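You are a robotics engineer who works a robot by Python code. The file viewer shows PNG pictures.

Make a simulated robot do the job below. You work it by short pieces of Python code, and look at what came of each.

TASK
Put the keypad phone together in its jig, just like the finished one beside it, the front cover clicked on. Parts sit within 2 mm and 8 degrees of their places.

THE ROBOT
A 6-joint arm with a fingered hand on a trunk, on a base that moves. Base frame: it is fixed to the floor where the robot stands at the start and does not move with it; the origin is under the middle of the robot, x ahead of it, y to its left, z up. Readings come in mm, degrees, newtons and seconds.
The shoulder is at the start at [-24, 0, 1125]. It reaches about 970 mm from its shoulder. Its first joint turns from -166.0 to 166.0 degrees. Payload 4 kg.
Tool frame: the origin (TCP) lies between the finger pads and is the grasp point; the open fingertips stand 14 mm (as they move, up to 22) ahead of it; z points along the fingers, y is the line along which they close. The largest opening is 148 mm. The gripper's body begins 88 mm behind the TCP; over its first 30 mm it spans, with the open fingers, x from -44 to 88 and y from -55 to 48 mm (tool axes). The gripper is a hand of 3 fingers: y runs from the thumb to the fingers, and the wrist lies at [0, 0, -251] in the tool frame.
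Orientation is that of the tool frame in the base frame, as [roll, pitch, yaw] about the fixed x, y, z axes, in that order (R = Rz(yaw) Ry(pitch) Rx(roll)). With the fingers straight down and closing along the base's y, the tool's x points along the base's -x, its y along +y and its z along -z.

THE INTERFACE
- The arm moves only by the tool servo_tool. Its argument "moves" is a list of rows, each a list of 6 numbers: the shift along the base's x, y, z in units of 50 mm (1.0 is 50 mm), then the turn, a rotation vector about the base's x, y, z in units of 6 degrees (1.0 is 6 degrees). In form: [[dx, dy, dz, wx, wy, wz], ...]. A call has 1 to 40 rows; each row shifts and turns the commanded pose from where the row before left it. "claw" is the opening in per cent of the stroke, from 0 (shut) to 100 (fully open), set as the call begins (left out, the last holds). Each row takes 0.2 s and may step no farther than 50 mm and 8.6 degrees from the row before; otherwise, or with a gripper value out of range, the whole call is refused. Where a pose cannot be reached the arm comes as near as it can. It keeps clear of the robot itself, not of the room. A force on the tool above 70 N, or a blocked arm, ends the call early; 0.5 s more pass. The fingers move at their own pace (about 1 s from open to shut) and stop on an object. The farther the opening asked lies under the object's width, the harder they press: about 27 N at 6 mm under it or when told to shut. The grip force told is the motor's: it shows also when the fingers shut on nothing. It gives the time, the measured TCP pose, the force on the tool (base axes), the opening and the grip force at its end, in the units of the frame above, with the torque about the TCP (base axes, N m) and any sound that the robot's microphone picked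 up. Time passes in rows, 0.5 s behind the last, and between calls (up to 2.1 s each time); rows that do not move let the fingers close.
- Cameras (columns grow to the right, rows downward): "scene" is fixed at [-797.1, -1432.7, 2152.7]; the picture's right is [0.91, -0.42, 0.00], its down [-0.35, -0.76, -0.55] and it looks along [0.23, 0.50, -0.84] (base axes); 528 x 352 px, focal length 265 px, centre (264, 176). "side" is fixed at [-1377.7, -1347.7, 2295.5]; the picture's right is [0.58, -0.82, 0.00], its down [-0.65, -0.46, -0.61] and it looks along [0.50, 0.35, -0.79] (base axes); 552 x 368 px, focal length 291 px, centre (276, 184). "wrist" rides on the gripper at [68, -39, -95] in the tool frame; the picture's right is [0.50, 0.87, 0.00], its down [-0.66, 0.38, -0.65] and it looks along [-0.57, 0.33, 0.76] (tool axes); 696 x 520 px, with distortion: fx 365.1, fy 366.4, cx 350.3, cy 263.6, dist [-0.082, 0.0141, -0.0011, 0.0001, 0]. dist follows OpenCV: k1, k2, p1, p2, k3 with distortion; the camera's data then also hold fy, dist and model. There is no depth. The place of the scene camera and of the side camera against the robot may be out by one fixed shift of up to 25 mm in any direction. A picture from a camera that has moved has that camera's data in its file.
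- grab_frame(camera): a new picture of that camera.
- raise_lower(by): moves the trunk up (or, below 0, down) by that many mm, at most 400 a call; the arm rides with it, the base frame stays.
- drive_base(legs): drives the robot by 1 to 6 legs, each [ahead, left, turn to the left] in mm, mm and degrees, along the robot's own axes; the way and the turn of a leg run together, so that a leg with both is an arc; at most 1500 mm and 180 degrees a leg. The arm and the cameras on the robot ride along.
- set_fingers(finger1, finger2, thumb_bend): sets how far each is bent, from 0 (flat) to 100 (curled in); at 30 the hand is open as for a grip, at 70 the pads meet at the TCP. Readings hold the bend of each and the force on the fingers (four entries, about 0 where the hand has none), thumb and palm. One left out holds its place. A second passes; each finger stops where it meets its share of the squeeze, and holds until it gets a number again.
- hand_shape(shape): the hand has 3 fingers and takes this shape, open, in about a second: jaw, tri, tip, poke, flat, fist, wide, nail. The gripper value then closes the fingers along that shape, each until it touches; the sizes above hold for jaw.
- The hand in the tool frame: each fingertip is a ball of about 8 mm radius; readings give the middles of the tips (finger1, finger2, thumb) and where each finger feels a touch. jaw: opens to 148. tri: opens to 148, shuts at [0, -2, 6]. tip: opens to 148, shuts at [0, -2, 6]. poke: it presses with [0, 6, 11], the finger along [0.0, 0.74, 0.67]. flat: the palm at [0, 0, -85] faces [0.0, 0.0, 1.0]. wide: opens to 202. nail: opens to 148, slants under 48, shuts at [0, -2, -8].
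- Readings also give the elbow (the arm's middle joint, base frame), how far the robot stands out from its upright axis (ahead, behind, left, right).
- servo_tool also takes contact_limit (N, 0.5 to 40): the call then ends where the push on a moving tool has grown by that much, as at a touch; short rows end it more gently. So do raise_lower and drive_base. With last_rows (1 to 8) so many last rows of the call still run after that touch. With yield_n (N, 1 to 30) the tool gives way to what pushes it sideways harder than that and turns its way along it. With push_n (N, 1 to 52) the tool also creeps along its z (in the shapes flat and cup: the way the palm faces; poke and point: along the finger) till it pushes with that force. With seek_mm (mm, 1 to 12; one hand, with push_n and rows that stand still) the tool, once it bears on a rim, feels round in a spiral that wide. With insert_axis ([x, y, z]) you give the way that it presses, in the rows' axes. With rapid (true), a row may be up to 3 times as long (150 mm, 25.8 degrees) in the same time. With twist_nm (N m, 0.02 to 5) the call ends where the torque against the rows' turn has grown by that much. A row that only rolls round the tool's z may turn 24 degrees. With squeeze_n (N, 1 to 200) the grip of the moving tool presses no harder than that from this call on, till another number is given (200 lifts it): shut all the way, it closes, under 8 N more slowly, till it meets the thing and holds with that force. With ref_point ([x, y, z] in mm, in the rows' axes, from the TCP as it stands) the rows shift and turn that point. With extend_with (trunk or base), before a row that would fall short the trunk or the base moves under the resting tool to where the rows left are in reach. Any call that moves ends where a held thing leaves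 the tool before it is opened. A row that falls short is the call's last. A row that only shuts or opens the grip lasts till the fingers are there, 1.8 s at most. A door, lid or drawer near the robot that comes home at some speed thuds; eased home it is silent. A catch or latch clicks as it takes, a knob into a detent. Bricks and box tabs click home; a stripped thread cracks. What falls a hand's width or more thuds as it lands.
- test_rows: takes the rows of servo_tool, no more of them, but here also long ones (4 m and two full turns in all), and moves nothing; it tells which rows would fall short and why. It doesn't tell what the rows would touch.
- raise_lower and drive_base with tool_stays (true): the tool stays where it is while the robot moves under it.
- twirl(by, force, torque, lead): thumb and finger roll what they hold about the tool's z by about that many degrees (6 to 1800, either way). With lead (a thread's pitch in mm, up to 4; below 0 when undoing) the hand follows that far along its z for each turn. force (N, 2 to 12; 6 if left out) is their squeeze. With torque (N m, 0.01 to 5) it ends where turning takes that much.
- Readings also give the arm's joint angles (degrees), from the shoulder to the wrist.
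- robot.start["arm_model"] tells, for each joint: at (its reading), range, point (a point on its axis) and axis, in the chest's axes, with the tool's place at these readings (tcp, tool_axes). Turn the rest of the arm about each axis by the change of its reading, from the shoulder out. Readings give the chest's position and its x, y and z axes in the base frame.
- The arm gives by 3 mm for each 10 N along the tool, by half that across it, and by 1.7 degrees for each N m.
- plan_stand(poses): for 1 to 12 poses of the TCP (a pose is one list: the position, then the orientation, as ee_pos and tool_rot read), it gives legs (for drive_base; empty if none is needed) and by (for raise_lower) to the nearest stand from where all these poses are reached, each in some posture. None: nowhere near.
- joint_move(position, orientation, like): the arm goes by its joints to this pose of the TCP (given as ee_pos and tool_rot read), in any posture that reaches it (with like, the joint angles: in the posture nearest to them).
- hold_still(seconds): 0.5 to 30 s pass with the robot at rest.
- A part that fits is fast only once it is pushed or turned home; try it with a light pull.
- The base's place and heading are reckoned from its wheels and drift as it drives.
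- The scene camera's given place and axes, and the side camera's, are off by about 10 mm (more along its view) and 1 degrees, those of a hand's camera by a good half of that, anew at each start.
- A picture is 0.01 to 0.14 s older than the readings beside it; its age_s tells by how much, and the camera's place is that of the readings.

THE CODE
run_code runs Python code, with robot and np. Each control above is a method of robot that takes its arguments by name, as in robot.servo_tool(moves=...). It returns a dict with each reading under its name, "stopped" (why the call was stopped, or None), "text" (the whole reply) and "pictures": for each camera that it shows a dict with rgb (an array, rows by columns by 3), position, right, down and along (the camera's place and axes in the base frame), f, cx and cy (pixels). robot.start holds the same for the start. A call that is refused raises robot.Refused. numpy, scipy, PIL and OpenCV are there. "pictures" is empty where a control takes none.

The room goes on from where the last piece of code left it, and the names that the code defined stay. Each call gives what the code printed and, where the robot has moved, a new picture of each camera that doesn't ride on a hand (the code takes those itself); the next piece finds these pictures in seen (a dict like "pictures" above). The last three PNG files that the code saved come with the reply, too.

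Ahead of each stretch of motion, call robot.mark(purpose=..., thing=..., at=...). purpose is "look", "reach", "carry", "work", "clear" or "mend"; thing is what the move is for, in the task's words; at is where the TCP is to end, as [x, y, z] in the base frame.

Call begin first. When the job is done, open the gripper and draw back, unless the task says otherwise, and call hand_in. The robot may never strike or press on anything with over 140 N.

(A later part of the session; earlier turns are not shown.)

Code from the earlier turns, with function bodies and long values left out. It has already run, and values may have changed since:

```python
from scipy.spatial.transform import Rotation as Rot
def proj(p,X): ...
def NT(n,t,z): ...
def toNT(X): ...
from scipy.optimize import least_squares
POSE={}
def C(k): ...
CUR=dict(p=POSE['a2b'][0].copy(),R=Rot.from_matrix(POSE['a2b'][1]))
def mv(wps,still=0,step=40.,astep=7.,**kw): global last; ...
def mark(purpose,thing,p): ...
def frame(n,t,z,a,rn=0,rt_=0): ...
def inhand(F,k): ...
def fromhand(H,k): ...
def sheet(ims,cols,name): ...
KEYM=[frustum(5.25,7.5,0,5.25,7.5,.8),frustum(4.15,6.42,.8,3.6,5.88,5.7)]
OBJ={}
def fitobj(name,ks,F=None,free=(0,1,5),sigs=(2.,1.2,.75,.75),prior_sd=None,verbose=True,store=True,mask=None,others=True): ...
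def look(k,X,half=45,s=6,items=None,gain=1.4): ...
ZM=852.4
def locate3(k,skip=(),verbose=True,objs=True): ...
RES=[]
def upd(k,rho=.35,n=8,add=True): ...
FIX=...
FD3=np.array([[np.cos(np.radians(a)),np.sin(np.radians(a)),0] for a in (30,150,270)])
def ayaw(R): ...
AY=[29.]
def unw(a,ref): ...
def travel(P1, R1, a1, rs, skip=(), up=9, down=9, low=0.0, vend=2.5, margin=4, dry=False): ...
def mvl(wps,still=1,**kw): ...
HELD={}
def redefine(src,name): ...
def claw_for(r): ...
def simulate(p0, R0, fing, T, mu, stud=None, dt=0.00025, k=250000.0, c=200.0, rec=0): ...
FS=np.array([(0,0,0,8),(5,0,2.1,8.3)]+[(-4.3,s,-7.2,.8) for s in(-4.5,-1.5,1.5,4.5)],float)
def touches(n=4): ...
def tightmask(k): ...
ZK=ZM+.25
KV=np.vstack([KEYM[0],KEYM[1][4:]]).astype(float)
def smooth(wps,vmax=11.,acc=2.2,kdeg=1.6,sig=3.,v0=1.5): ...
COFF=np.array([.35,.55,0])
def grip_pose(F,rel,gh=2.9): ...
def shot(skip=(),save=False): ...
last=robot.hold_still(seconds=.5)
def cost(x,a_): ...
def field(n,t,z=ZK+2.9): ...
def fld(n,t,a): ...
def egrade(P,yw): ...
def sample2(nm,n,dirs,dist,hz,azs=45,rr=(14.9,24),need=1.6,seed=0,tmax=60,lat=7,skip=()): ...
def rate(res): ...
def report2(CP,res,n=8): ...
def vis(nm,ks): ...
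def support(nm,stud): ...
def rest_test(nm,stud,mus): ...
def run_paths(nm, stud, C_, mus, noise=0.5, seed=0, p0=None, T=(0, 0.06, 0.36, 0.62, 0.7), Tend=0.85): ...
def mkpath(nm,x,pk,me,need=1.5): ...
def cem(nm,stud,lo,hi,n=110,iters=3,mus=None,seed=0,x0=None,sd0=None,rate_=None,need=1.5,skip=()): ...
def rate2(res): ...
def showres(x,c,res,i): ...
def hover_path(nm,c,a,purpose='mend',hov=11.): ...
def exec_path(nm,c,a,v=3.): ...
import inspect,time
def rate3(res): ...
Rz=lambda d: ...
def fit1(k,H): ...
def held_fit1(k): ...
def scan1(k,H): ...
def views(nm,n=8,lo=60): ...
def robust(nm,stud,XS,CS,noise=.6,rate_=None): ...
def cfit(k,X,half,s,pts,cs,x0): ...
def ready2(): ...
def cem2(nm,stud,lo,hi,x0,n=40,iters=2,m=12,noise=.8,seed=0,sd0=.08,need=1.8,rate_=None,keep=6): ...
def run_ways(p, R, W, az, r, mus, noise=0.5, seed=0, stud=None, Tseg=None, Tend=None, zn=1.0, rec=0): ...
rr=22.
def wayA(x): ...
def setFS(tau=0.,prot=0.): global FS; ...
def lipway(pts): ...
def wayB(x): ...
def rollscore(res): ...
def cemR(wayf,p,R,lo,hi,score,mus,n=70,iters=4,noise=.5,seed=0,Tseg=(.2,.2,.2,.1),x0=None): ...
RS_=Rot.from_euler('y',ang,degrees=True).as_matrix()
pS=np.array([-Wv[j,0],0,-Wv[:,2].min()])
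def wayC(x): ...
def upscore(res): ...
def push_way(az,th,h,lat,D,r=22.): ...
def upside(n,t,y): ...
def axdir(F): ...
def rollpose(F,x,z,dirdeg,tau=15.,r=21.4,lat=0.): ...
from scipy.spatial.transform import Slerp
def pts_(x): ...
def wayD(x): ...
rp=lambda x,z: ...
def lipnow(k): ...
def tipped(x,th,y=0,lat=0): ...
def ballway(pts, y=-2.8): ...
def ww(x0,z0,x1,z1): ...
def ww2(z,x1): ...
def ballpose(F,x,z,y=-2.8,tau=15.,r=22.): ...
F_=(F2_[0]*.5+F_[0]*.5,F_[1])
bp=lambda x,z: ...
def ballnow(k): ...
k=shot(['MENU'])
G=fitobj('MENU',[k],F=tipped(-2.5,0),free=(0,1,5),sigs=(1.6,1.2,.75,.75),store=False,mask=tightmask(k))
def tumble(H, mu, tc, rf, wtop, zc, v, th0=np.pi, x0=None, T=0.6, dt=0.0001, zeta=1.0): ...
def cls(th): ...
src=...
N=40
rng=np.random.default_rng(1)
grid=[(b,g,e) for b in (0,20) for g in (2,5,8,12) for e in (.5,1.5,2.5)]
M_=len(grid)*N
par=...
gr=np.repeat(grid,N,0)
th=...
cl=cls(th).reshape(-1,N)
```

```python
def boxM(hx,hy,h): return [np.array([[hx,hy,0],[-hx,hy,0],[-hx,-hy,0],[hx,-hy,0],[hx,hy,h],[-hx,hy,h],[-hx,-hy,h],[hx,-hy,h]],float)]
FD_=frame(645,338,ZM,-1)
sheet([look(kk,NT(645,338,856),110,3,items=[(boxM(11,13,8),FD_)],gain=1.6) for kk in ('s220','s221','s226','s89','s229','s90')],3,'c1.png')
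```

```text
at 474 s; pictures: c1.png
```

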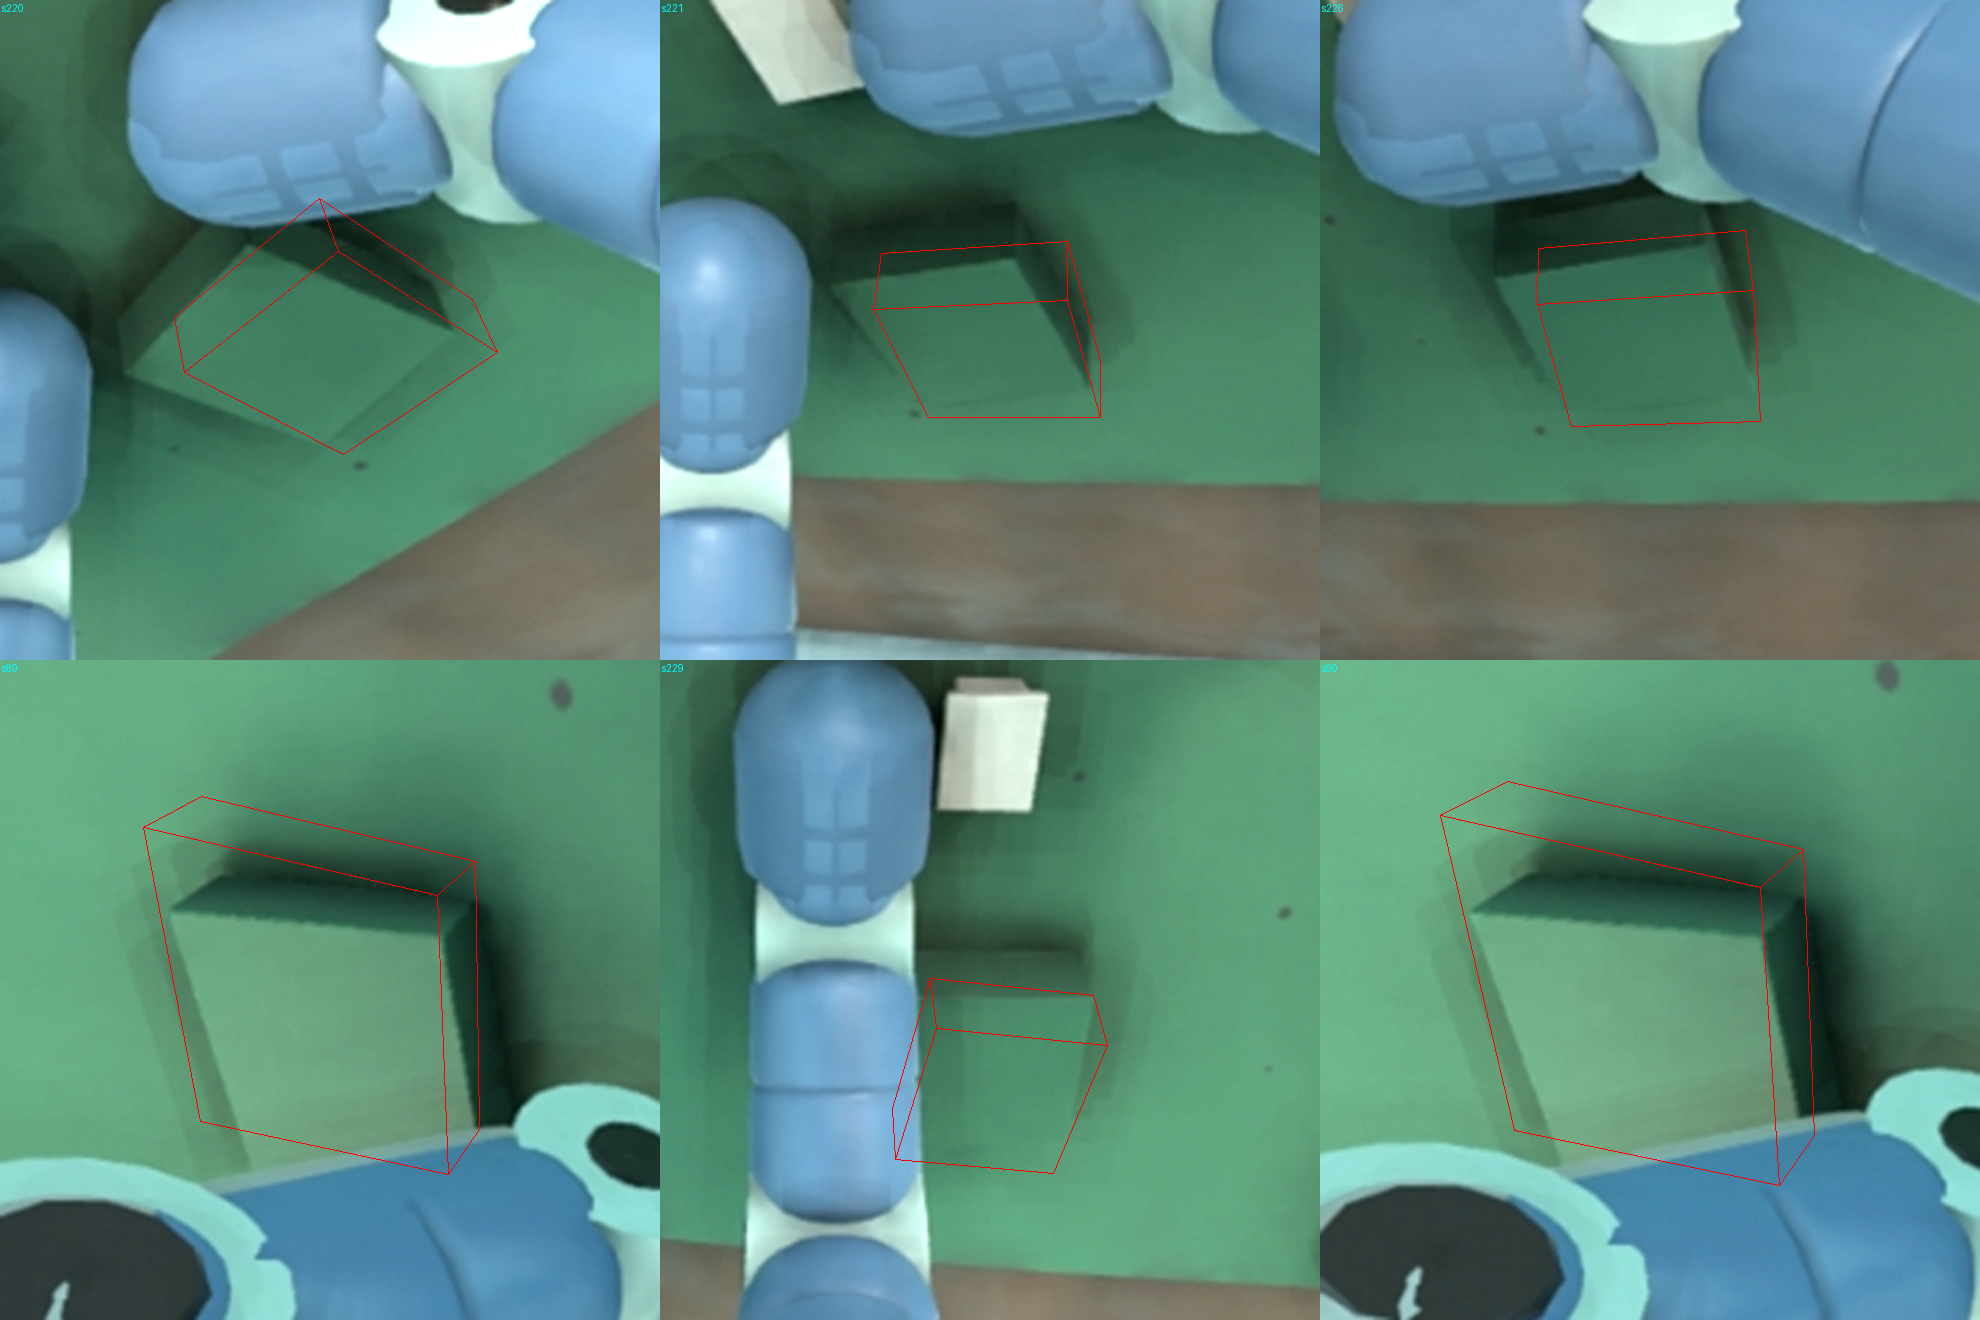

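```python
def unc(kk,X,half,s,pt,off):
    u,v=proj(C(kk),X)[0];u0=int(np.clip(u-half,0,696-2*half));v0=int(np.clip(v-half,0,520-2*half));return (np.array(pt)-off)/s-.5+[u0,v0]
X_=NT(645,338,856)
ob=[('s220',(0,0),[((1,-1,1),(125,373)),((-1,-1,1),(250,245)),((-1,1,1),(455,328)),((1,1,1),(330,440)),((1,-1,0),(118,322))]),
    ('s221',(660,0),[((1,-1,1),(831,287)),((-1,-1,1),(1018,258)),((-1,1,1),(1087,390)),((-1,-1,0),(1016,203))]),
    ('s226',(1320,0),[((1,-1,1),(1495,279)),((-1,-1,1),(1705,247))]),
    ('s89',(0,660),[((-1,1,1),(171,911)),((1,1,1),(441,936)),((-1,1,0),(225,877)),((1,1,0),(474,900))])]
def rr_(x):
    F=frame(x[0],x[1],ZM,x[2]);return np.concatenate([proj(C(kk),F[0]+F[1]@(np.array(c_)*x[3:6]))[0]-unc(kk,X_,110,3,p_,off) for kk,off,L in ob for c_,p_ in L])
r=least_squares(rr_,[648,333,7,10,13,8]);print(r.x.round(2),r.fun.round(1))
FD_=frame(r.x[0],r.x[1],ZM,r.x[2]);HD_=r.x[3:6].copy();FIX['riserD']=(FD_,(0,0,HD_[2]/2),(HD_[0],HD_[1],HD_[2]/2))
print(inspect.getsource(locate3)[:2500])
```

```text
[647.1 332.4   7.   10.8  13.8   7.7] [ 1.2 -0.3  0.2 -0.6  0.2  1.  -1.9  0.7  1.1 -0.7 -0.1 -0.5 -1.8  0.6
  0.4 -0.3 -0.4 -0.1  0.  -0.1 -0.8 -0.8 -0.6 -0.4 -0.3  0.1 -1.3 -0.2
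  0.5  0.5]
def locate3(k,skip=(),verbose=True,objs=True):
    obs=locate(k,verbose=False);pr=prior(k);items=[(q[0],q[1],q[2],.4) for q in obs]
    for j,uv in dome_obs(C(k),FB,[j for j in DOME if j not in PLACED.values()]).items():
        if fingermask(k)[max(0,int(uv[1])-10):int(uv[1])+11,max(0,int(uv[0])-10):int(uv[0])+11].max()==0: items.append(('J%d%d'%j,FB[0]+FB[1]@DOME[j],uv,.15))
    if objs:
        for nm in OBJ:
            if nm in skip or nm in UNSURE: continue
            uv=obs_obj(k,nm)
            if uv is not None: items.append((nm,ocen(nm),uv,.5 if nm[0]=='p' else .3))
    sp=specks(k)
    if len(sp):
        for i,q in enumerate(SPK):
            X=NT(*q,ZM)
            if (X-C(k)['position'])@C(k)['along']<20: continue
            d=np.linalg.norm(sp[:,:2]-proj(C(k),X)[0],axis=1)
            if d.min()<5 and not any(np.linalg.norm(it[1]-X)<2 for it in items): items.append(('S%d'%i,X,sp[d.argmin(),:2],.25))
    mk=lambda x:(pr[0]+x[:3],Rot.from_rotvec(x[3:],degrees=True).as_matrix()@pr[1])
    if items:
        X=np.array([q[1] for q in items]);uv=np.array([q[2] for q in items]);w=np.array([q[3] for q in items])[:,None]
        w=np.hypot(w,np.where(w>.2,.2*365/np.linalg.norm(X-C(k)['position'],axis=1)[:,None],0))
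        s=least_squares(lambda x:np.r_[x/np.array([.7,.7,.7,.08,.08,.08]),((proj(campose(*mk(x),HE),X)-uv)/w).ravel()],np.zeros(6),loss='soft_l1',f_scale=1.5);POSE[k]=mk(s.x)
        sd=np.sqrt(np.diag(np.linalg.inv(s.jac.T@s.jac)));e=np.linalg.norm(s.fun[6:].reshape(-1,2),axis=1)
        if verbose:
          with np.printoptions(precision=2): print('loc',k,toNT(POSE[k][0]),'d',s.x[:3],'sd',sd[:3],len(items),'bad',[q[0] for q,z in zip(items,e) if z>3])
at 474 s; pictures: none, as the robot has not moved
```

```python
FU=OBJ['MENU'][1];yM=axdir(FU)-90;Fv=frame(*toNT(FU[0])[:2],ZK,yM)   # virtual upright frame at the same place
P1,R1=grip_pose(Fv,60,3.5);P1=P1+Fv[1]@[0,-.4,0];a1=unw(ayaw(R1),66.);print(toNT(P1),a1)
mark('mend','MENU key',P1)
w=travel(P1,R1,a1,22.,up=7,down=8,vend=2.5,margin=2.5,ds=12)
print([toNT(q[0]).round(1).tolist() for q in w])
mvl(w,claw=claw_for(17.6),squeeze_n=200)
k=shot(['MENU']);RES[:]=RES[-1:];upd(k);HELD.update(nm='MENU',rel=60,k=k);print('off',toNT(P1-POSE[k][0]).round(2))
F2_=fitobj('MENU',[k],free=(0,1,5),sigs=(1.6,1.2,.75,.75),store=False,mask=tightmask(k));print(axdir(F2_),toNT(F2_[0]-FU[0]),np.linalg.norm(np.array(last['fingertips'])[:,:2],axis=1).round(1))
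sheet([look(k,FU[0],70,4,items=[],gain=1.4),look(k,FU[0],70,4,items=[(KEYM,F2_)],gain=1.4)],2,'c1.png')
```

```text
[658.  284.5 856.1] 66.28505409390903
[[678.1, 260.1, 864.6], [678.1, 260.1, 867.6], [674.5, 264.4, 867.6], [668.0, 272.3, 866.9], [661.5, 280.2, 865.9], [658.0, 284.5, 864.2], [658.0, 284.5, 862.9], [658.0, 284.5, 858.6], [658.0, 284.5, 856.2]]
t 476.5  ee [657.5 281.2 857.4] F [0.5, -1.0, 0.1] gap 17.5 ff [0.1, 0.0, 0.0] tips [[15.6, 8.5, -7.8], [-13.6, 9.1, -7.9], [0.2, -17.1, -7.9]] touch None j6 -136.8 
stud loc s230 [658.48, 283.14, 857.52] prior [658.24, 282.23, 857.28] sd [0.13, 0.1, 0.18] [('p00', [0.1, -4.8]), ('p10', [-0.1, 0.7]), ('p20', [0.0, 0.2])]
resid [ 0.18 -0.32  1.  ]
off [-0.5  1.4 -1.4]
MENU [657.51, 284.43, 858.1, -6.37, 0.0, 180.0] rms 8.3 sd [0.01 0.02 0.12] 1
96.37445731802455 [ 0.2 -0.4  0. ] [17.8 16.4 17.1]
at 477 s; pictures: scene, side, c1.png
```

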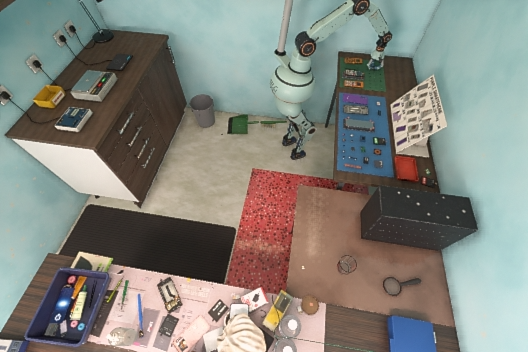

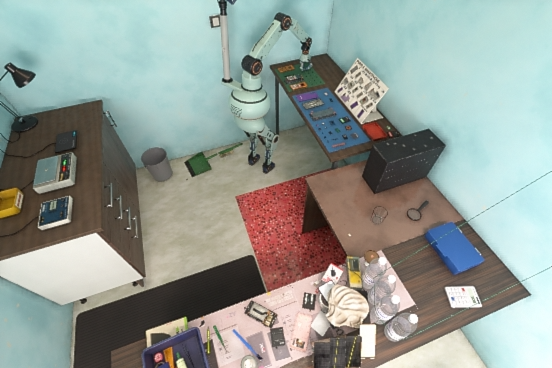

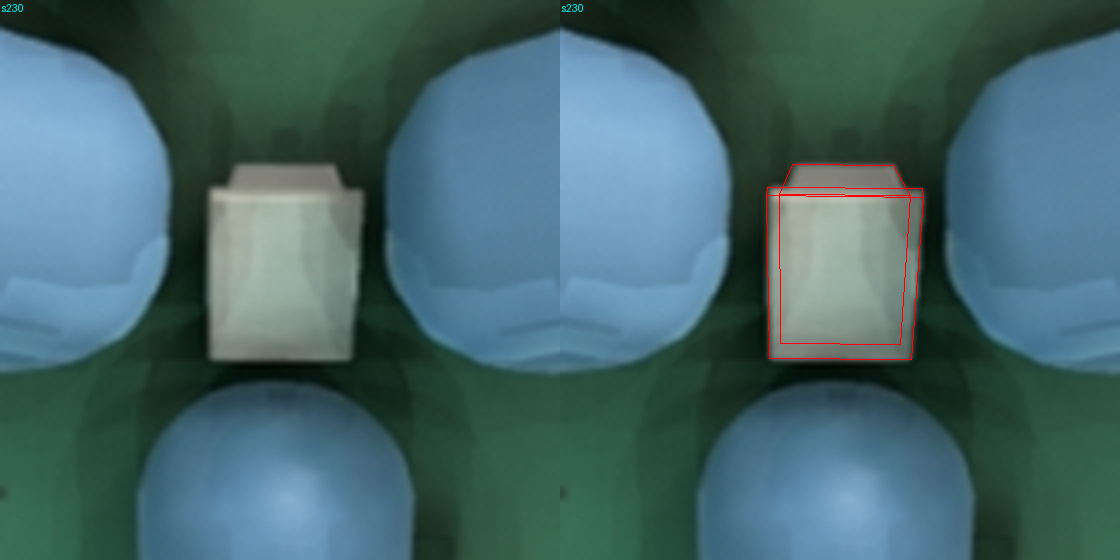

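```python
FU=F2_;OBJ['MENU']=(KEYM,FU);Fv=frame(*toNT(FU[0])[:2],ZK,yM);P1,R1=grip_pose(Fv,60,3.4);P1=P1+Fv[1]@[0,-.4,0]
mv([(P1,R1,3)],still=0)
k=shot(['MENU']);upd(k);HELD['k']=k
F2_=fitobj('MENU',[k],free=(0,1,5),sigs=(1.2,.75,.75),store=False,mask=tightmask(k));off=(P1+F2_[0]-FU[0]-POSE[k][0])@Fv[1];print('off',off.round(2))
if abs(off[0])<.9 and abs(off[1])<1.4 and abs(off[2])<.75:
    mv([],still=6,claw=2,squeeze_n=2);k=shot(['MENU']);upd(k);HELD['k']=k;touches(2)
    F2_=fitobj('MENU',[k],F=F2_,free=(0,1,5),sigs=(1.2,.75,.75),store=False,mask=tightmask(k))
sheet([look(k,FU[0],50,5,items=[],gain=1.5),look(k,FU[0],50,5,items=[(KEYM,F2_)],gain=1.5)],2,'c1.png')
```

```text
t 477.0  ee [658.7 284.  856.2] F [0.4, -0.3, 1.4] gap 17.5 ff [0.0, 0.1, 0.0] tips [[15.6, 8.5, -7.8], [-13.6, 9.1, -7.9], [0.2, -17.1, -7.9]] touch None j6 -136.3 
stud loc s231 [658.3, 284.34, 856.6] prior [659.05, 284.77, 856.07] sd [0.09, 0.07, 0.16] [('p00', [0.2, -0.5]), ('p10', [-0.2, 0.2]), ('p20', [0.0, 0.2])]
resid [0.11 0.07 0.6 ]
MENU [657.48, 284.63, 858.1, -6.2, 0.0, 180.0] rms 8.2 sd [0.01 0.01 0.11] 1
off [-0.1  0.  -0.6]
t 478.8  ee [658.7 283.8 856.4] F [0.1, 0.02, 0.2] gap 9.7 ff [1.8, 2.0, 1.5] tips [[12.0, 7.4, -7.8], [-12.0, 6.5, -8.1], [0.8, -12.2, -8.2]] touch [[9.4, 2.7, -1.4], [-6.9, 4.1, -1.0], [2.9, -7.3, -1.0]] j6 -136.4 
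stud loc s232 [658.29, 284.22, 856.89] prior [658.99, 284.62, 856.28] sd [0.08, 0.07, 0.16] [('p00', [0.2, -0.2]), ('p10', [-0.2, 0.0]), ('p20', [0.1, 0.2])]
resid [ 0.07 -0.04  0.67]
touch z [[-1.4, -0.6], [-1.4, -1.0], [-1.0, -0.7]] mean [[9.1, 2.2, -1.0], [-7.2, 3.9, -1.2], [2.7, -7.0, -0.8]] ff [1.8 1.9 1.6] gap 9.7 None
MENU [657.57, 285.4, 858.1, -5.57, 0.0, 180.0] rms 8.5 sd [0.08 0.03 0.67] 1
at 480 s; pictures: scene, side, c1.png
```

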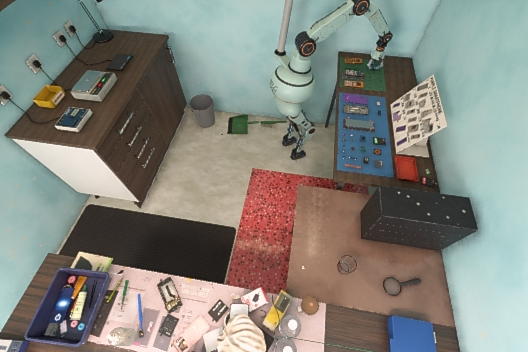

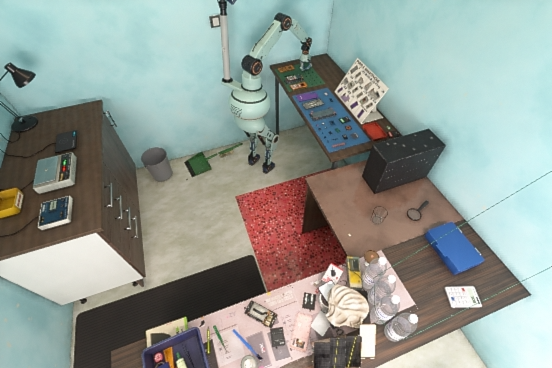

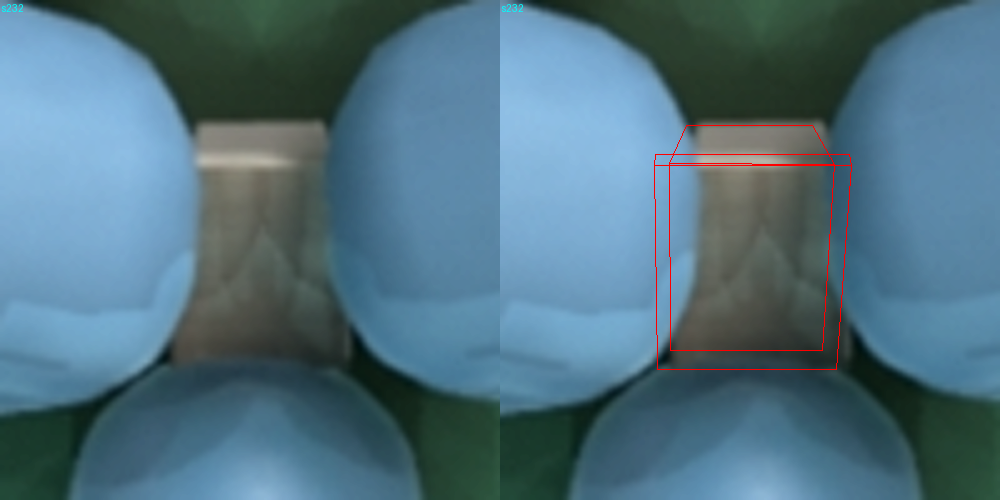

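```python
Fh=upside(656.7,285.2,6.);HU=inhand(Fh,k);OBJ.pop('MENU')
ctr=FD_[0]+FD_[1]@[HD_[0]+1.6,-4,0];P1=np.r_[ctr[:2],ZM+HD_[2]+3+5.7]+(POSE[k][0]-Fh[0]);R1=CUR['R'];P0=CUR['p'].copy()
mark('carry','MENU key',P1)
w=smooth([(P0+[0,0,9],R1,50),(P0+(P1-P0)*[.3,.3,0]+[0,0,P1[2]-P0[2]+2.5],R1,50),(P1+[0,0,1.5]+(P0-P1)*[.1,.1,0],R1,50),(P1,R1,50)],vmax=8.)
mvl(w)
k=shot([]);upd(k);HELD['k']=k;Fn=fromhand(HU,k);print('key in riser frame',((Fn[0]-FD_[0])@FD_[1]).round(2))
sheet([look(k,Fn[0],100,4,items=[],gain=1.7),look(k,Fn[0],100,4,items=[(KEYM,Fn),(boxM(*HD_),FD_)],gain=1.7)],2,'c1.png')
```

```text
t 482.3  ee [659.8 329.5 867.4] F [-0.6, 0.3, -0.1] gap 9.7 ff [1.8, 1.9, 1.5] tips [[12.0, 7.4, -7.8], [-12.0, 6.5, -8.1], [0.8, -12.2, -8.2]] touch [[9.1, 2.1, -1.5], [-6.9, 4.0, -0.7], [2.6, -6.6, -1.2]] j6 -131.7 
loc s233 [660.79 330.07 867.64] d [ 0.16 -0.09  0.17] sd [0.14 0.28 0.45] 3 bad []
resid [-0.54  0.87  0.25]
key in riser frame [11.8 -2.8 16.4]
at 482 s; pictures: scene, side, c1.png
```

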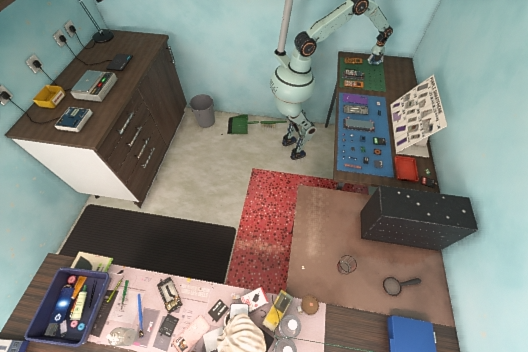

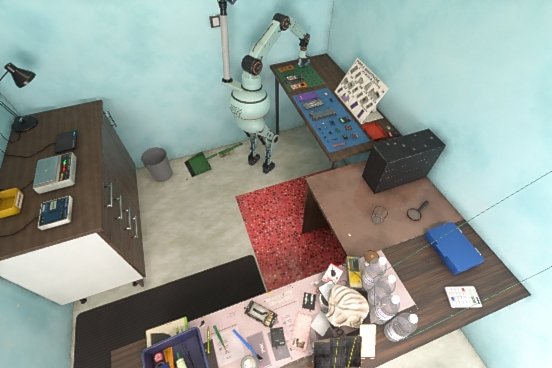

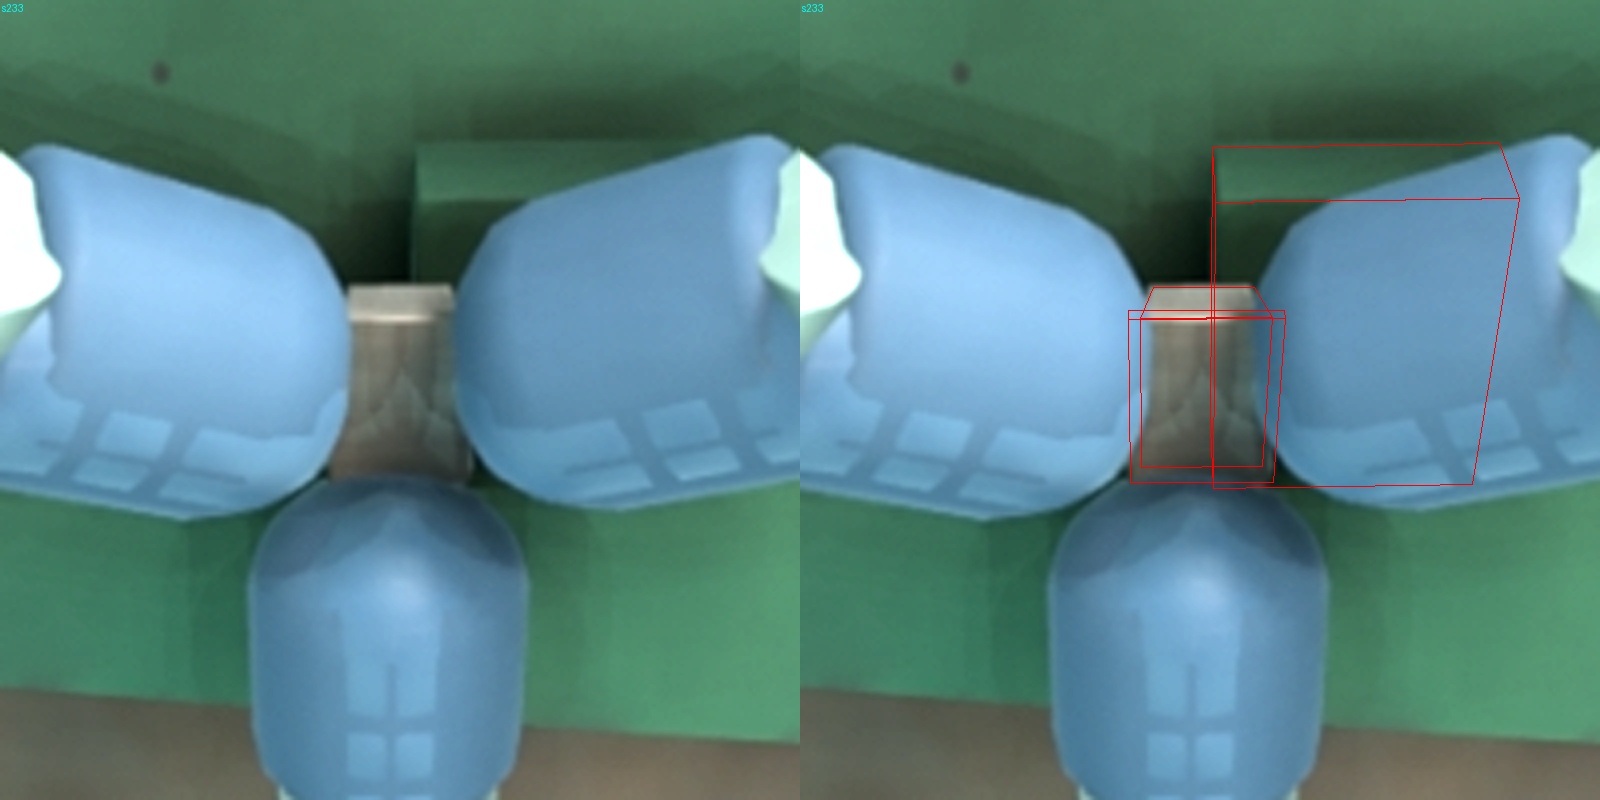

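```python
mv([(CUR['p']+FD_[1]@[.7,0,-.7],CUR['R'],2)],still=0)
k=shot([]);upd(k);Fn=fromhand(HU,k);q_=(Fn[0]-FD_[0])@FD_[1];print('key in riser frame',q_.round(2))
k_hold=k
if 1.2<q_[0]-HD_[0]<2.7:
    mark('work','MENU key',CUR['p'])
    mv([],still=3,claw=claw_for(21.),squeeze_n=200);k=shot([]);upd(k);HELD['k']=k
sheet([look(k_hold,Fn[0],100,4,items=[(KEYM,Fn),(boxM(*HD_),FD_)],gain=1.7),look(k,Fn[0],100,4,items=[],gain=1.7)],2,'c1.png')
```

```text
t 482.8  ee [662.  329.  866.4] F [-0.4, -1.0, -1.2] gap 9.7 ff [1.9, 2.0, 1.6] tips [[12.0, 7.4, -7.8], [-12.0, 6.5, -8.1], [0.8, -12.2, -8.2]] touch [[10.0, 1.8, -1.1], [-7.1, 3.7, -1.0], [3.6, -6.7, -1.0]] j6 -131.8 
loc s234 [661.13 329.13 867.44] d [-0.42  0.63  0.7 ] sd [0.15 0.31 0.51] 3 bad []
resid [-0.74 -0.13  0.62]
key in riser frame [12.1 -3.8 16.2]
t 484.2  ee [662.  329.  866.4] F [-0.01, -0.03, 0.05] gap 23.9 ff [0.1, 0.1, 0.0] tips [[18.1, 9.8, -7.9], [-16.7, 10.3, -7.3], [0.2, -19.9, -7.0]] touch None j6 -131.8 
loc s235 [661.28 329.04 867.78] d [-0.35  0.47  1.04] sd [0.17 0.18 0.32] 2 bad []
resid [-0.51 -0.19  0.83]
at 484 s; pictures: scene, side, c1.png
```

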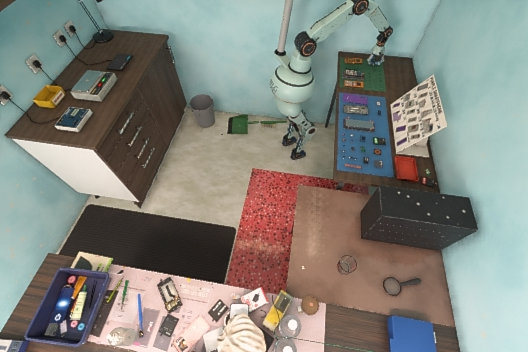

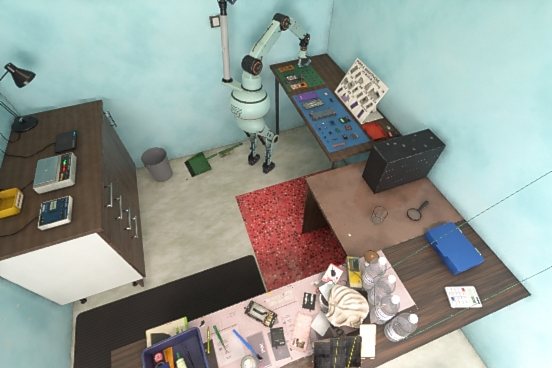

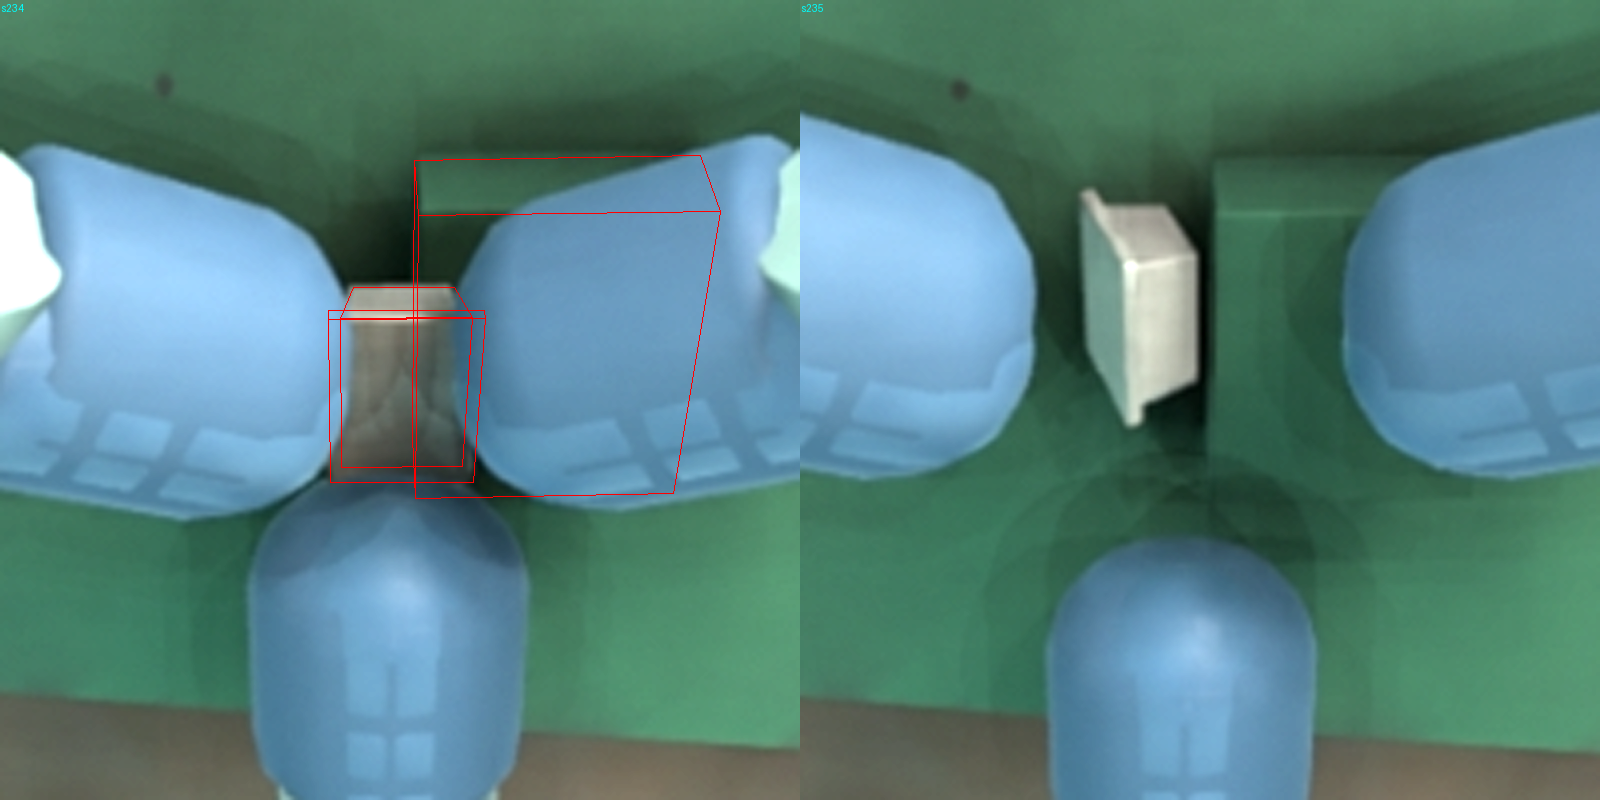

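```python
def sidepose(x,y,yaw=0.,ang=-109.02):
    # canonical side pose in the riser frame: lower cap edge at x
    R_=Rot.from_euler('y',ang,degrees=True).as_matrix();Q=FD_[1]@Rz(yaw).as_matrix();return (FD_[0]+FD_[1]@[x,y,0]+Q@pS,Q@R_)
OBJ['MENU']=(KEYM,sidepose(14.4,-3.5))
FSd=fitobj('MENU',[k],free=range(6),sigs=(2.,1.4,1.,.75,.75),store=False,mask=tightmask(k),prior_sd=(3,3,.5,8,8,8))
Wv=((FSd[0]+KV@FSd[1].T)-FD_[0])@FD_[1];print(Wv.round(1).tolist());print('tilt',np.degrees(np.arccos(FSd[1][2,2])))
sheet([look(k,FSd[0],50,6,items=[],gain=1.5),look(k,FSd[0],50,6,items=[(KEYM,FSd),(boxM(*HD_),FD_)],gain=1.5)],2,'c1.png')
```

```text
MENU [666.45, 330.06, 858.1, -3.64, 5.41, -109.22] rms 7.6 sd [0.02 0.13 0.17 0.45 0.17 0.13] 1
[[17.5, 2.7, 11.0], [21.0, 2.9, 1.0], [20.8, -12.1, 0.6], [17.3, -12.3, 10.6], [16.5, 2.7, 10.7], [20.0, 2.9, 0.7], [19.8, -12.0, 0.2], [16.4, -12.3, 10.2], [12.4, 1.2, 7.4], [14.8, 1.4, 0.6], [14.6, -10.4, 0.3], [12.3, -10.6, 7.1]]
tilt 109.1359339872031
at 484 s; pictures: c1.png
```

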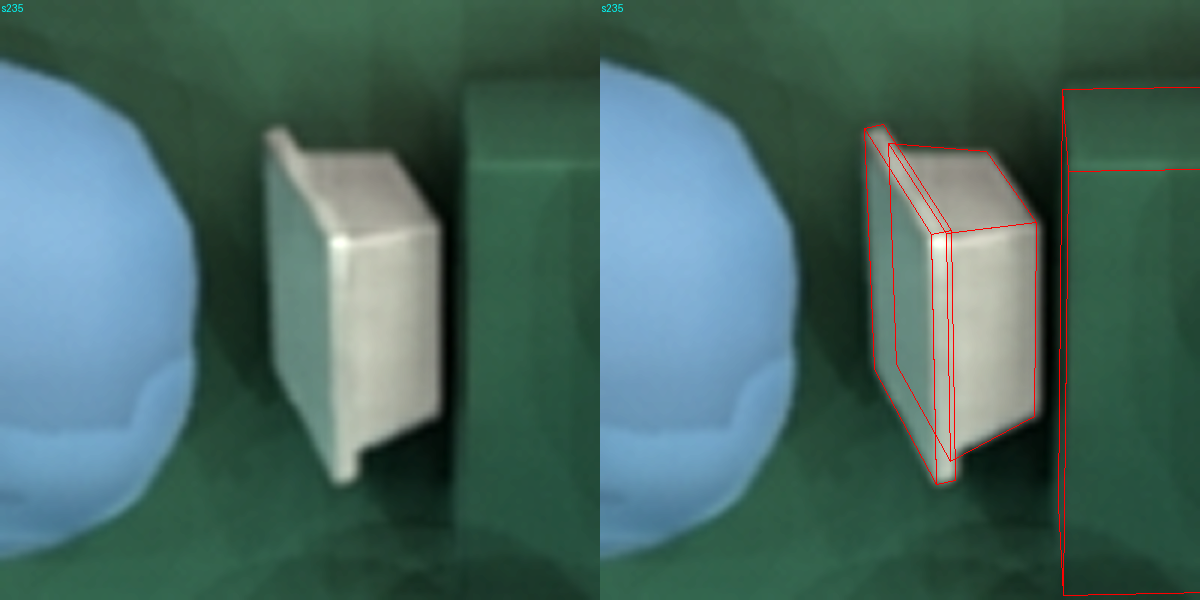

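```python
FSd=(FSd[0]-[0,0,.4]+ (C(k)['along']*0),FSd[1]);OBJ['MENU']=(KEYM,FSd)
src=inspect.getsource(simulate).replace("np.where(rad[None]>1,.5+mu[:,2:3]*2,mu[:,2:3])","np.where(rad[None]>1,mu[:,4:5] if mu.shape[1]>4 else .5+mu[:,2:3]*2,mu[:,2:3])");redefine(src,'simulate')
MW=np.array([[mm,.5,.15,rf,mp] for mp in (.2,1.) for mm,rf in ((.3,.3),(.38,.3),(.45,.3),(.6,.8))])
for tau in (0,15):
    setFS(tau,.2);zb=-8-FS[2,2]
    cands=[(b0,b1) for b0 in (8.2,8.8,9.4) for b1 in (b0,b0+1.5,b0-2.5)]
    W=[lipway([(-4,b0-zb*1),(3,b0-zb),(12,b1-zb),(16,b1-zb),(15,b1-zb+6)]) for b0,b1 in cands]
    res=run_ways(pS,RS_,W,np.pi,rr,MW,noise=0,Tseg=(.2,.35,.15,.1))
    for i,c_ in enumerate(cands): print(tau,c_,res[1][i].round().tolist(),res[0][i,:,0].round(0).tolist(),res[3][i].max().round(1))
setFS(0)
```

```text
0 (8.2, 8.2) [109.0, 109.0, 109.0, 0.0, 109.0, 109.0, 109.0, 0.0] [21.0, 20.0, 20.0, 12.0, 21.0, 20.0, 20.0, 12.0] 1.5
0 (8.2, 9.7) [109.0, 109.0, 180.0, 61.0, 109.0, 109.0, 0.0, 0.0] [19.0, 12.0, 2.0, 9.0, 19.0, 11.0, 18.0, 12.0] 0.9
0 (8.2, 5.699999999999999) [109.0, 109.0, 102.0, 24.0, 109.0, 109.0, 100.0, 0.0] [23.0, 23.0, 19.0, 17.0, 23.0, 23.0, 18.0, 11.0] 3.3
0 (8.8, 8.8) [109.0, 109.0, 0.0, 0.0, 109.0, 109.0, 0.0, 0.0] [19.0, 19.0, 9.0, 12.0, 19.0, 19.0, 8.0, 12.0] 1.3
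0 (8.8, 10.3) [109.0, 109.0, 109.0, 109.0, 109.0, 0.0, 0.0, 0.0] [14.0, 8.0, 5.0, 4.0, 14.0, 15.0, 12.0, 12.0] 0.5
0 (8.8, 6.300000000000001) [99.0, 17.0, 0.0, 0.0, 98.0, 0.0, 0.0, 0.0] [18.0, 16.0, 0.0, 7.0, 17.0, 8.0, 7.0, 9.0] 3.2
0 (9.4, 9.4) [109.0, 0.0, 0.0, 56.0, 109.0, 0.0, 0.0, 0.0] [19.0, 16.0, 16.0, 9.0, 19.0, 9.0, 11.0, 12.0] 0.9
0 (9.4, 10.9) [109.0, 109.0, 129.0, 109.0, 109.0, 0.0, 0.0, 0.0] [10.0, 5.0, 2.0, 4.0, 10.0, 12.0, 12.0, 12.0] 0.1
0 (9.4, 6.9) [97.0, 0.0, 0.0, 0.0, 97.0, 0.0, 0.0, 0.0] [17.0, 2.0, 1.0, 8.0, 17.0, -5.0, 3.0, 9.0] 2.4
15 (8.2, 8.2) [109.0, 109.0, 109.0, 0.0, 109.0, 109.0, 109.0, 0.0] [19.0, 17.0, 17.0, 11.0, 19.0, 17.0, 17.0, 12.0] 1.5
15 (8.2, 9.7) [109.0, 109.0, 131.0, 56.0, 109.0, 0.0, 0.0, 0.0] [14.0, 8.0, 4.0, 9.0, 15.0, 16.0, 15.0, 12.0] 0.7
15 (8.2, 5.699999999999999) [111.0, 0.0, 0.0, 0.0, 111.0, 0.0, 0.0, 0.0] [18.0, 6.0, 8.0, 12.0, 18.0, 11.0, 11.0, 11.0] 2.8
15 (8.8, 8.8) [109.0, 109.0, 149.0, 56.0, 109.0, 0.0, 0.0, 0.0] [18.0, 4.0, 0.0, 9.0, 18.0, 7.0, 9.0, 12.0] 1.3
15 (8.8, 10.3) [109.0, 109.0, 109.0, 109.0, 109.0, 0.0, 0.0, 109.0] [6.0, 4.0, 5.0, 4.0, 7.0, 13.0, 12.0, 4.0] 0.4
15 (8.8, 6.300000000000001) [0.0, 0.0, 0.0, 0.0, 0.0, 0.0, 0.0, 0.0] [9.0, 6.0, 8.0, 12.0, 6.0, 8.0, 9.0, 12.0] 3.0
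15 (9.4, 9.4) [109.0, 109.0, 63.0, 0.0, 109.0, 0.0, 0.0, 0.0] [15.0, 6.0, 9.0, 12.0, 15.0, 12.0, 12.0, 12.0] 0.6
15 (9.4, 10.9) [109.0, 109.0, 109.0, 109.0, 109.0, 109.0, 109.0, 109.0] [4.0, 4.0, 4.0, 4.0, 5.0, 4.0, 4.0, 4.0] 0.0
15 (9.4, 6.9) [109.0, 0.0, 0.0, 0.0, 109.0, 0.0, 0.0, 0.0] [7.0, 33.0, 35.0, 34.0, 8.0, 12.0, 12.0, 12.0] 2.7
at 484 s; pictures: none, as the robot has not moved
```

```python
dirM=6.3;O2=FD_[0]+FD_[1]@[14.7,-4.6,0]
rp=lambda x,z:rollpose(O2,x,z,dirM,tau=0.,r=20.6)[0];R1=rollpose(O2,0,0,dirM,tau=0.)[1]
P0,R0=CUR['p'].copy(),CUR['R'];sl=Slerp([0,1],Rot.concatenate([R0,R1]));Pa=rp(-5,9.5);Pt=Pa+[0,0,4.5]
mark('reach','MENU key',Pa)
mv([(P0+(Pt-P0)*s,sl(s),20) for s in (.2,.47,.75,1)]+[(Pa,R1,2.5)],still=1,contact_limit=4);AY[0]=dirM+30
if last['stopped']: RES[:]=[]
OBJ['rD']=(boxM(*HD_),FD_)
k=shot(['MENU','rD']);HELD['k']=k
Fr=fitobj('rD',[k],free=(0,1),sigs=(1.6,1.,.75),store=False,mask=tightmask(k));Fk=fitobj('MENU',[k],free=(0,1),sigs=(1.6,1.,.75),store=False,mask=tightmask(k));OBJ.pop('rD')
print('off',toNT(Pa-POSE[k][0]).round(2),'riser',toNT(Fr[0]-FD_[0]),'key',toNT(Fk[0]-FSd[0]));upd(k)
sheet([look(k,FSd[0],100,4,items=[],gain=1.5),look(k,FSd[0],100,4,items=[(KEYM,FSd),(boxM(*HD_),FD_)],gain=1.5)],2,'c1.png')
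```

```text
t 486.5  ee [672.8 330.2 859.5] F [0.4, -0.5, -0.7] gap 23.9 ff [0.1, 0.0, 0.0] tips [[18.1, 9.8, -7.9], [-16.7, 10.3, -7.3], [0.2, -19.9, -7.0]] touch None j6 -102.7 
loc s236 [674.14 330.63 860.29] d [ 0.22 -0.57  0.35] sd [0.08 0.15 0.22] 5 bad []
rD [647.34, 332.54, 852.4, 6.98, 0.0, 0.0] rms 10.0 sd [0.05 0.04] 1
MENU [666.3, 330.58, 857.7, -3.64, 5.41, -109.22] rms 6.3 sd [0.01 0.02] 1
off [-0.   0.   0.9] riser [0.2 0.1 0. ] key [-0.2  0.5  0. ]
resid [-0.14 -0.07 -0.54]
at 487 s; pictures: scene, side, c1.png
```

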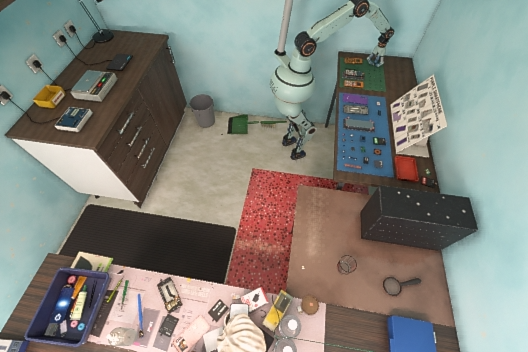

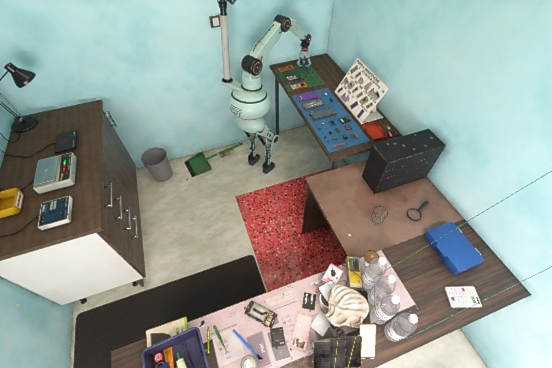

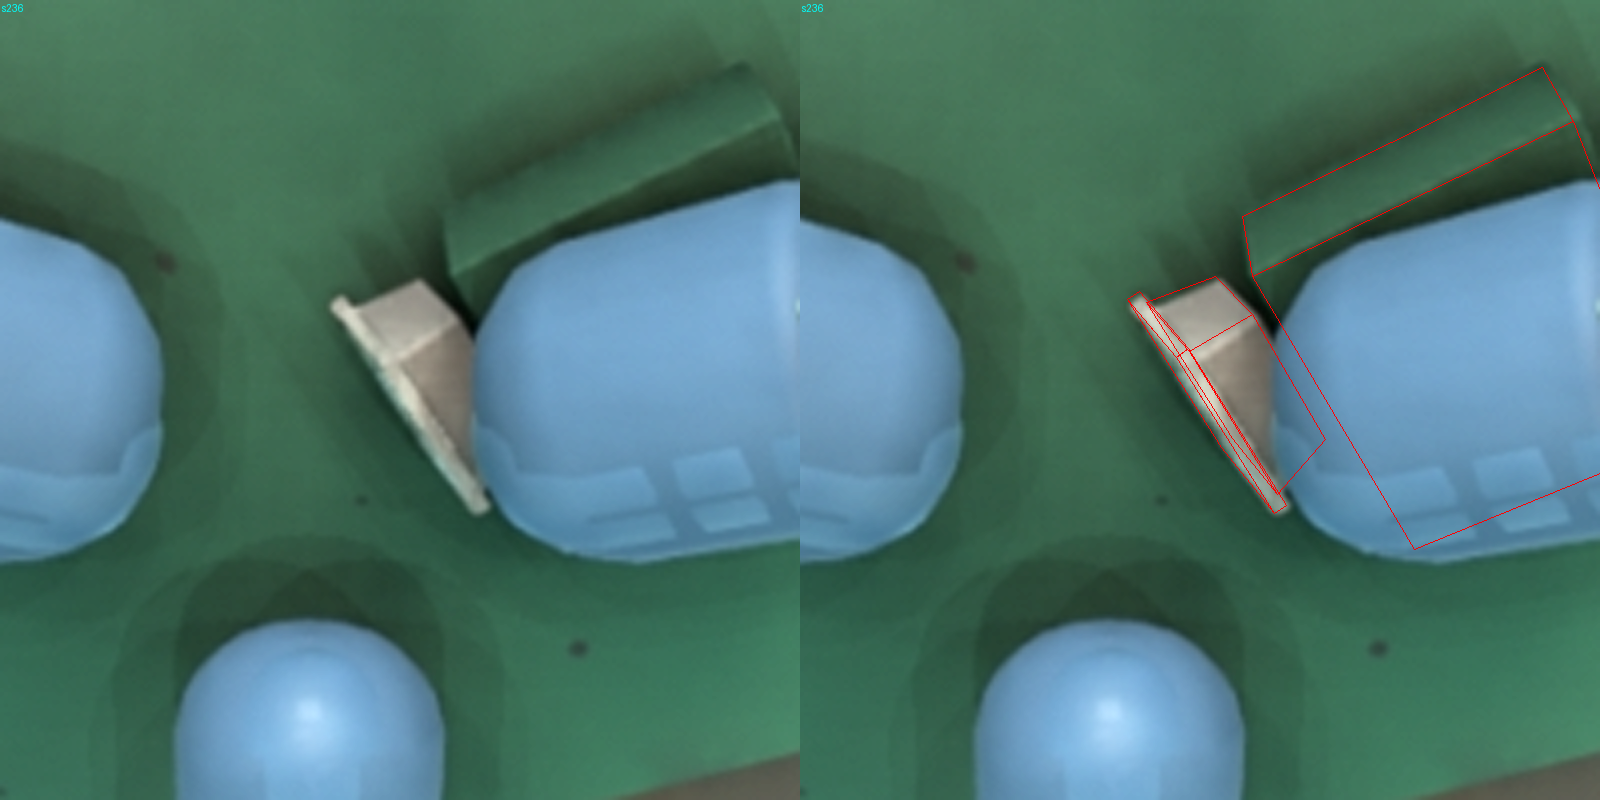

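```python
mark('work','MENU key',rp(16,9.5))
mv([(rp(6.5,9.5),R1,2.4)],still=0,contact_limit=5)
if last['stopped']: RES[:]=[]
k=shot(['MENU']);upd(k);HELD['k']=k
def lipnow2(k):
    L=POSE[k][0]+POSE[k][1]@(COFF+FD3[0]*(20.6-4.3)+[0,0,-.7]);return ((L-O2)@FD_[1]).round(2)
print('lip',lipnow2(k),last['finger forces'],last.get('touch'))
def side_t(dx,th):
    F=sidepose(14.7+dx,-4.3);l=FD_[1][:,1];piv=FD_[0]+FD_[1]@[14.7+dx+5.7,0,0];Q=Rot.from_rotvec(l*th,degrees=True).as_matrix();return (piv+Q@(F[0]-piv),Q@F[1])
cc=[]
for dx,th in ((0,28),(3,14),(6,0)):
    G=fitobj('MENU',[k],F=side_t(dx,th),free=range(6),sigs=(1.6,1.2,.75,.75),store=False,mask=tightmask(k),prior_sd=(3,3,1,6,15,6));cc.append(G);print('tilt',np.degrees(np.arccos(G[1][2,2])))
sheet([look(k,cc[0][0],50,4,items=[],gain=1.3)]+[look(k,cc[0][0],50,4,items=[(KEYM,G)],gain=1.3) for G in cc],4,'c1.png')
```

```text
t 488.0  ee [684.2 330.6 860.8] F [-0.1, 1.2, 1.3] gap 24.0 ff [2.0, 0.0, 0.0] tips [[18.1, 9.8, -7.9], [-16.7, 10.3, -7.3], [0.2, -19.9, -7.0]] touch [[15.5, 8.9, -0.5], None, None] j6 -103.1 
loc s237 [684.84 330.93 861.54] d [-0.22 -0.03  0.28] sd [0.08 0.15 0.19] 6 bad []
resid [-0.65 -0.85 -0.09]
lip [ 5.7 -1.   9.8] [2.0, 0.0, 0.0, 0.0, 0.0, 0.1] [[15.5, 8.9, -0.5], None, None]
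MENU [668.99, 331.37, 857.3, 0.34, 10.33, -80.76] rms 5.7 sd [0.07 0.29 0.48 0.4  0.23 0.57] 1
tilt 80.90673713655187
MENU [669.85, 331.89, 856.11, -0.49, 10.74, -79.98] rms 5.9 sd [0.09 0.3  0.49 0.47 0.24 0.77] 1
tilt 80.15946072460066
MENU [671.49, 330.91, 856.95, -8.03, -2.07, -96.64] rms 6.6 sd [0.08 0.26 0.41 0.41 0.49 0.55] 1
tilt 96.63666549141686
at 488 s; pictures: scene, side, c1.png
```

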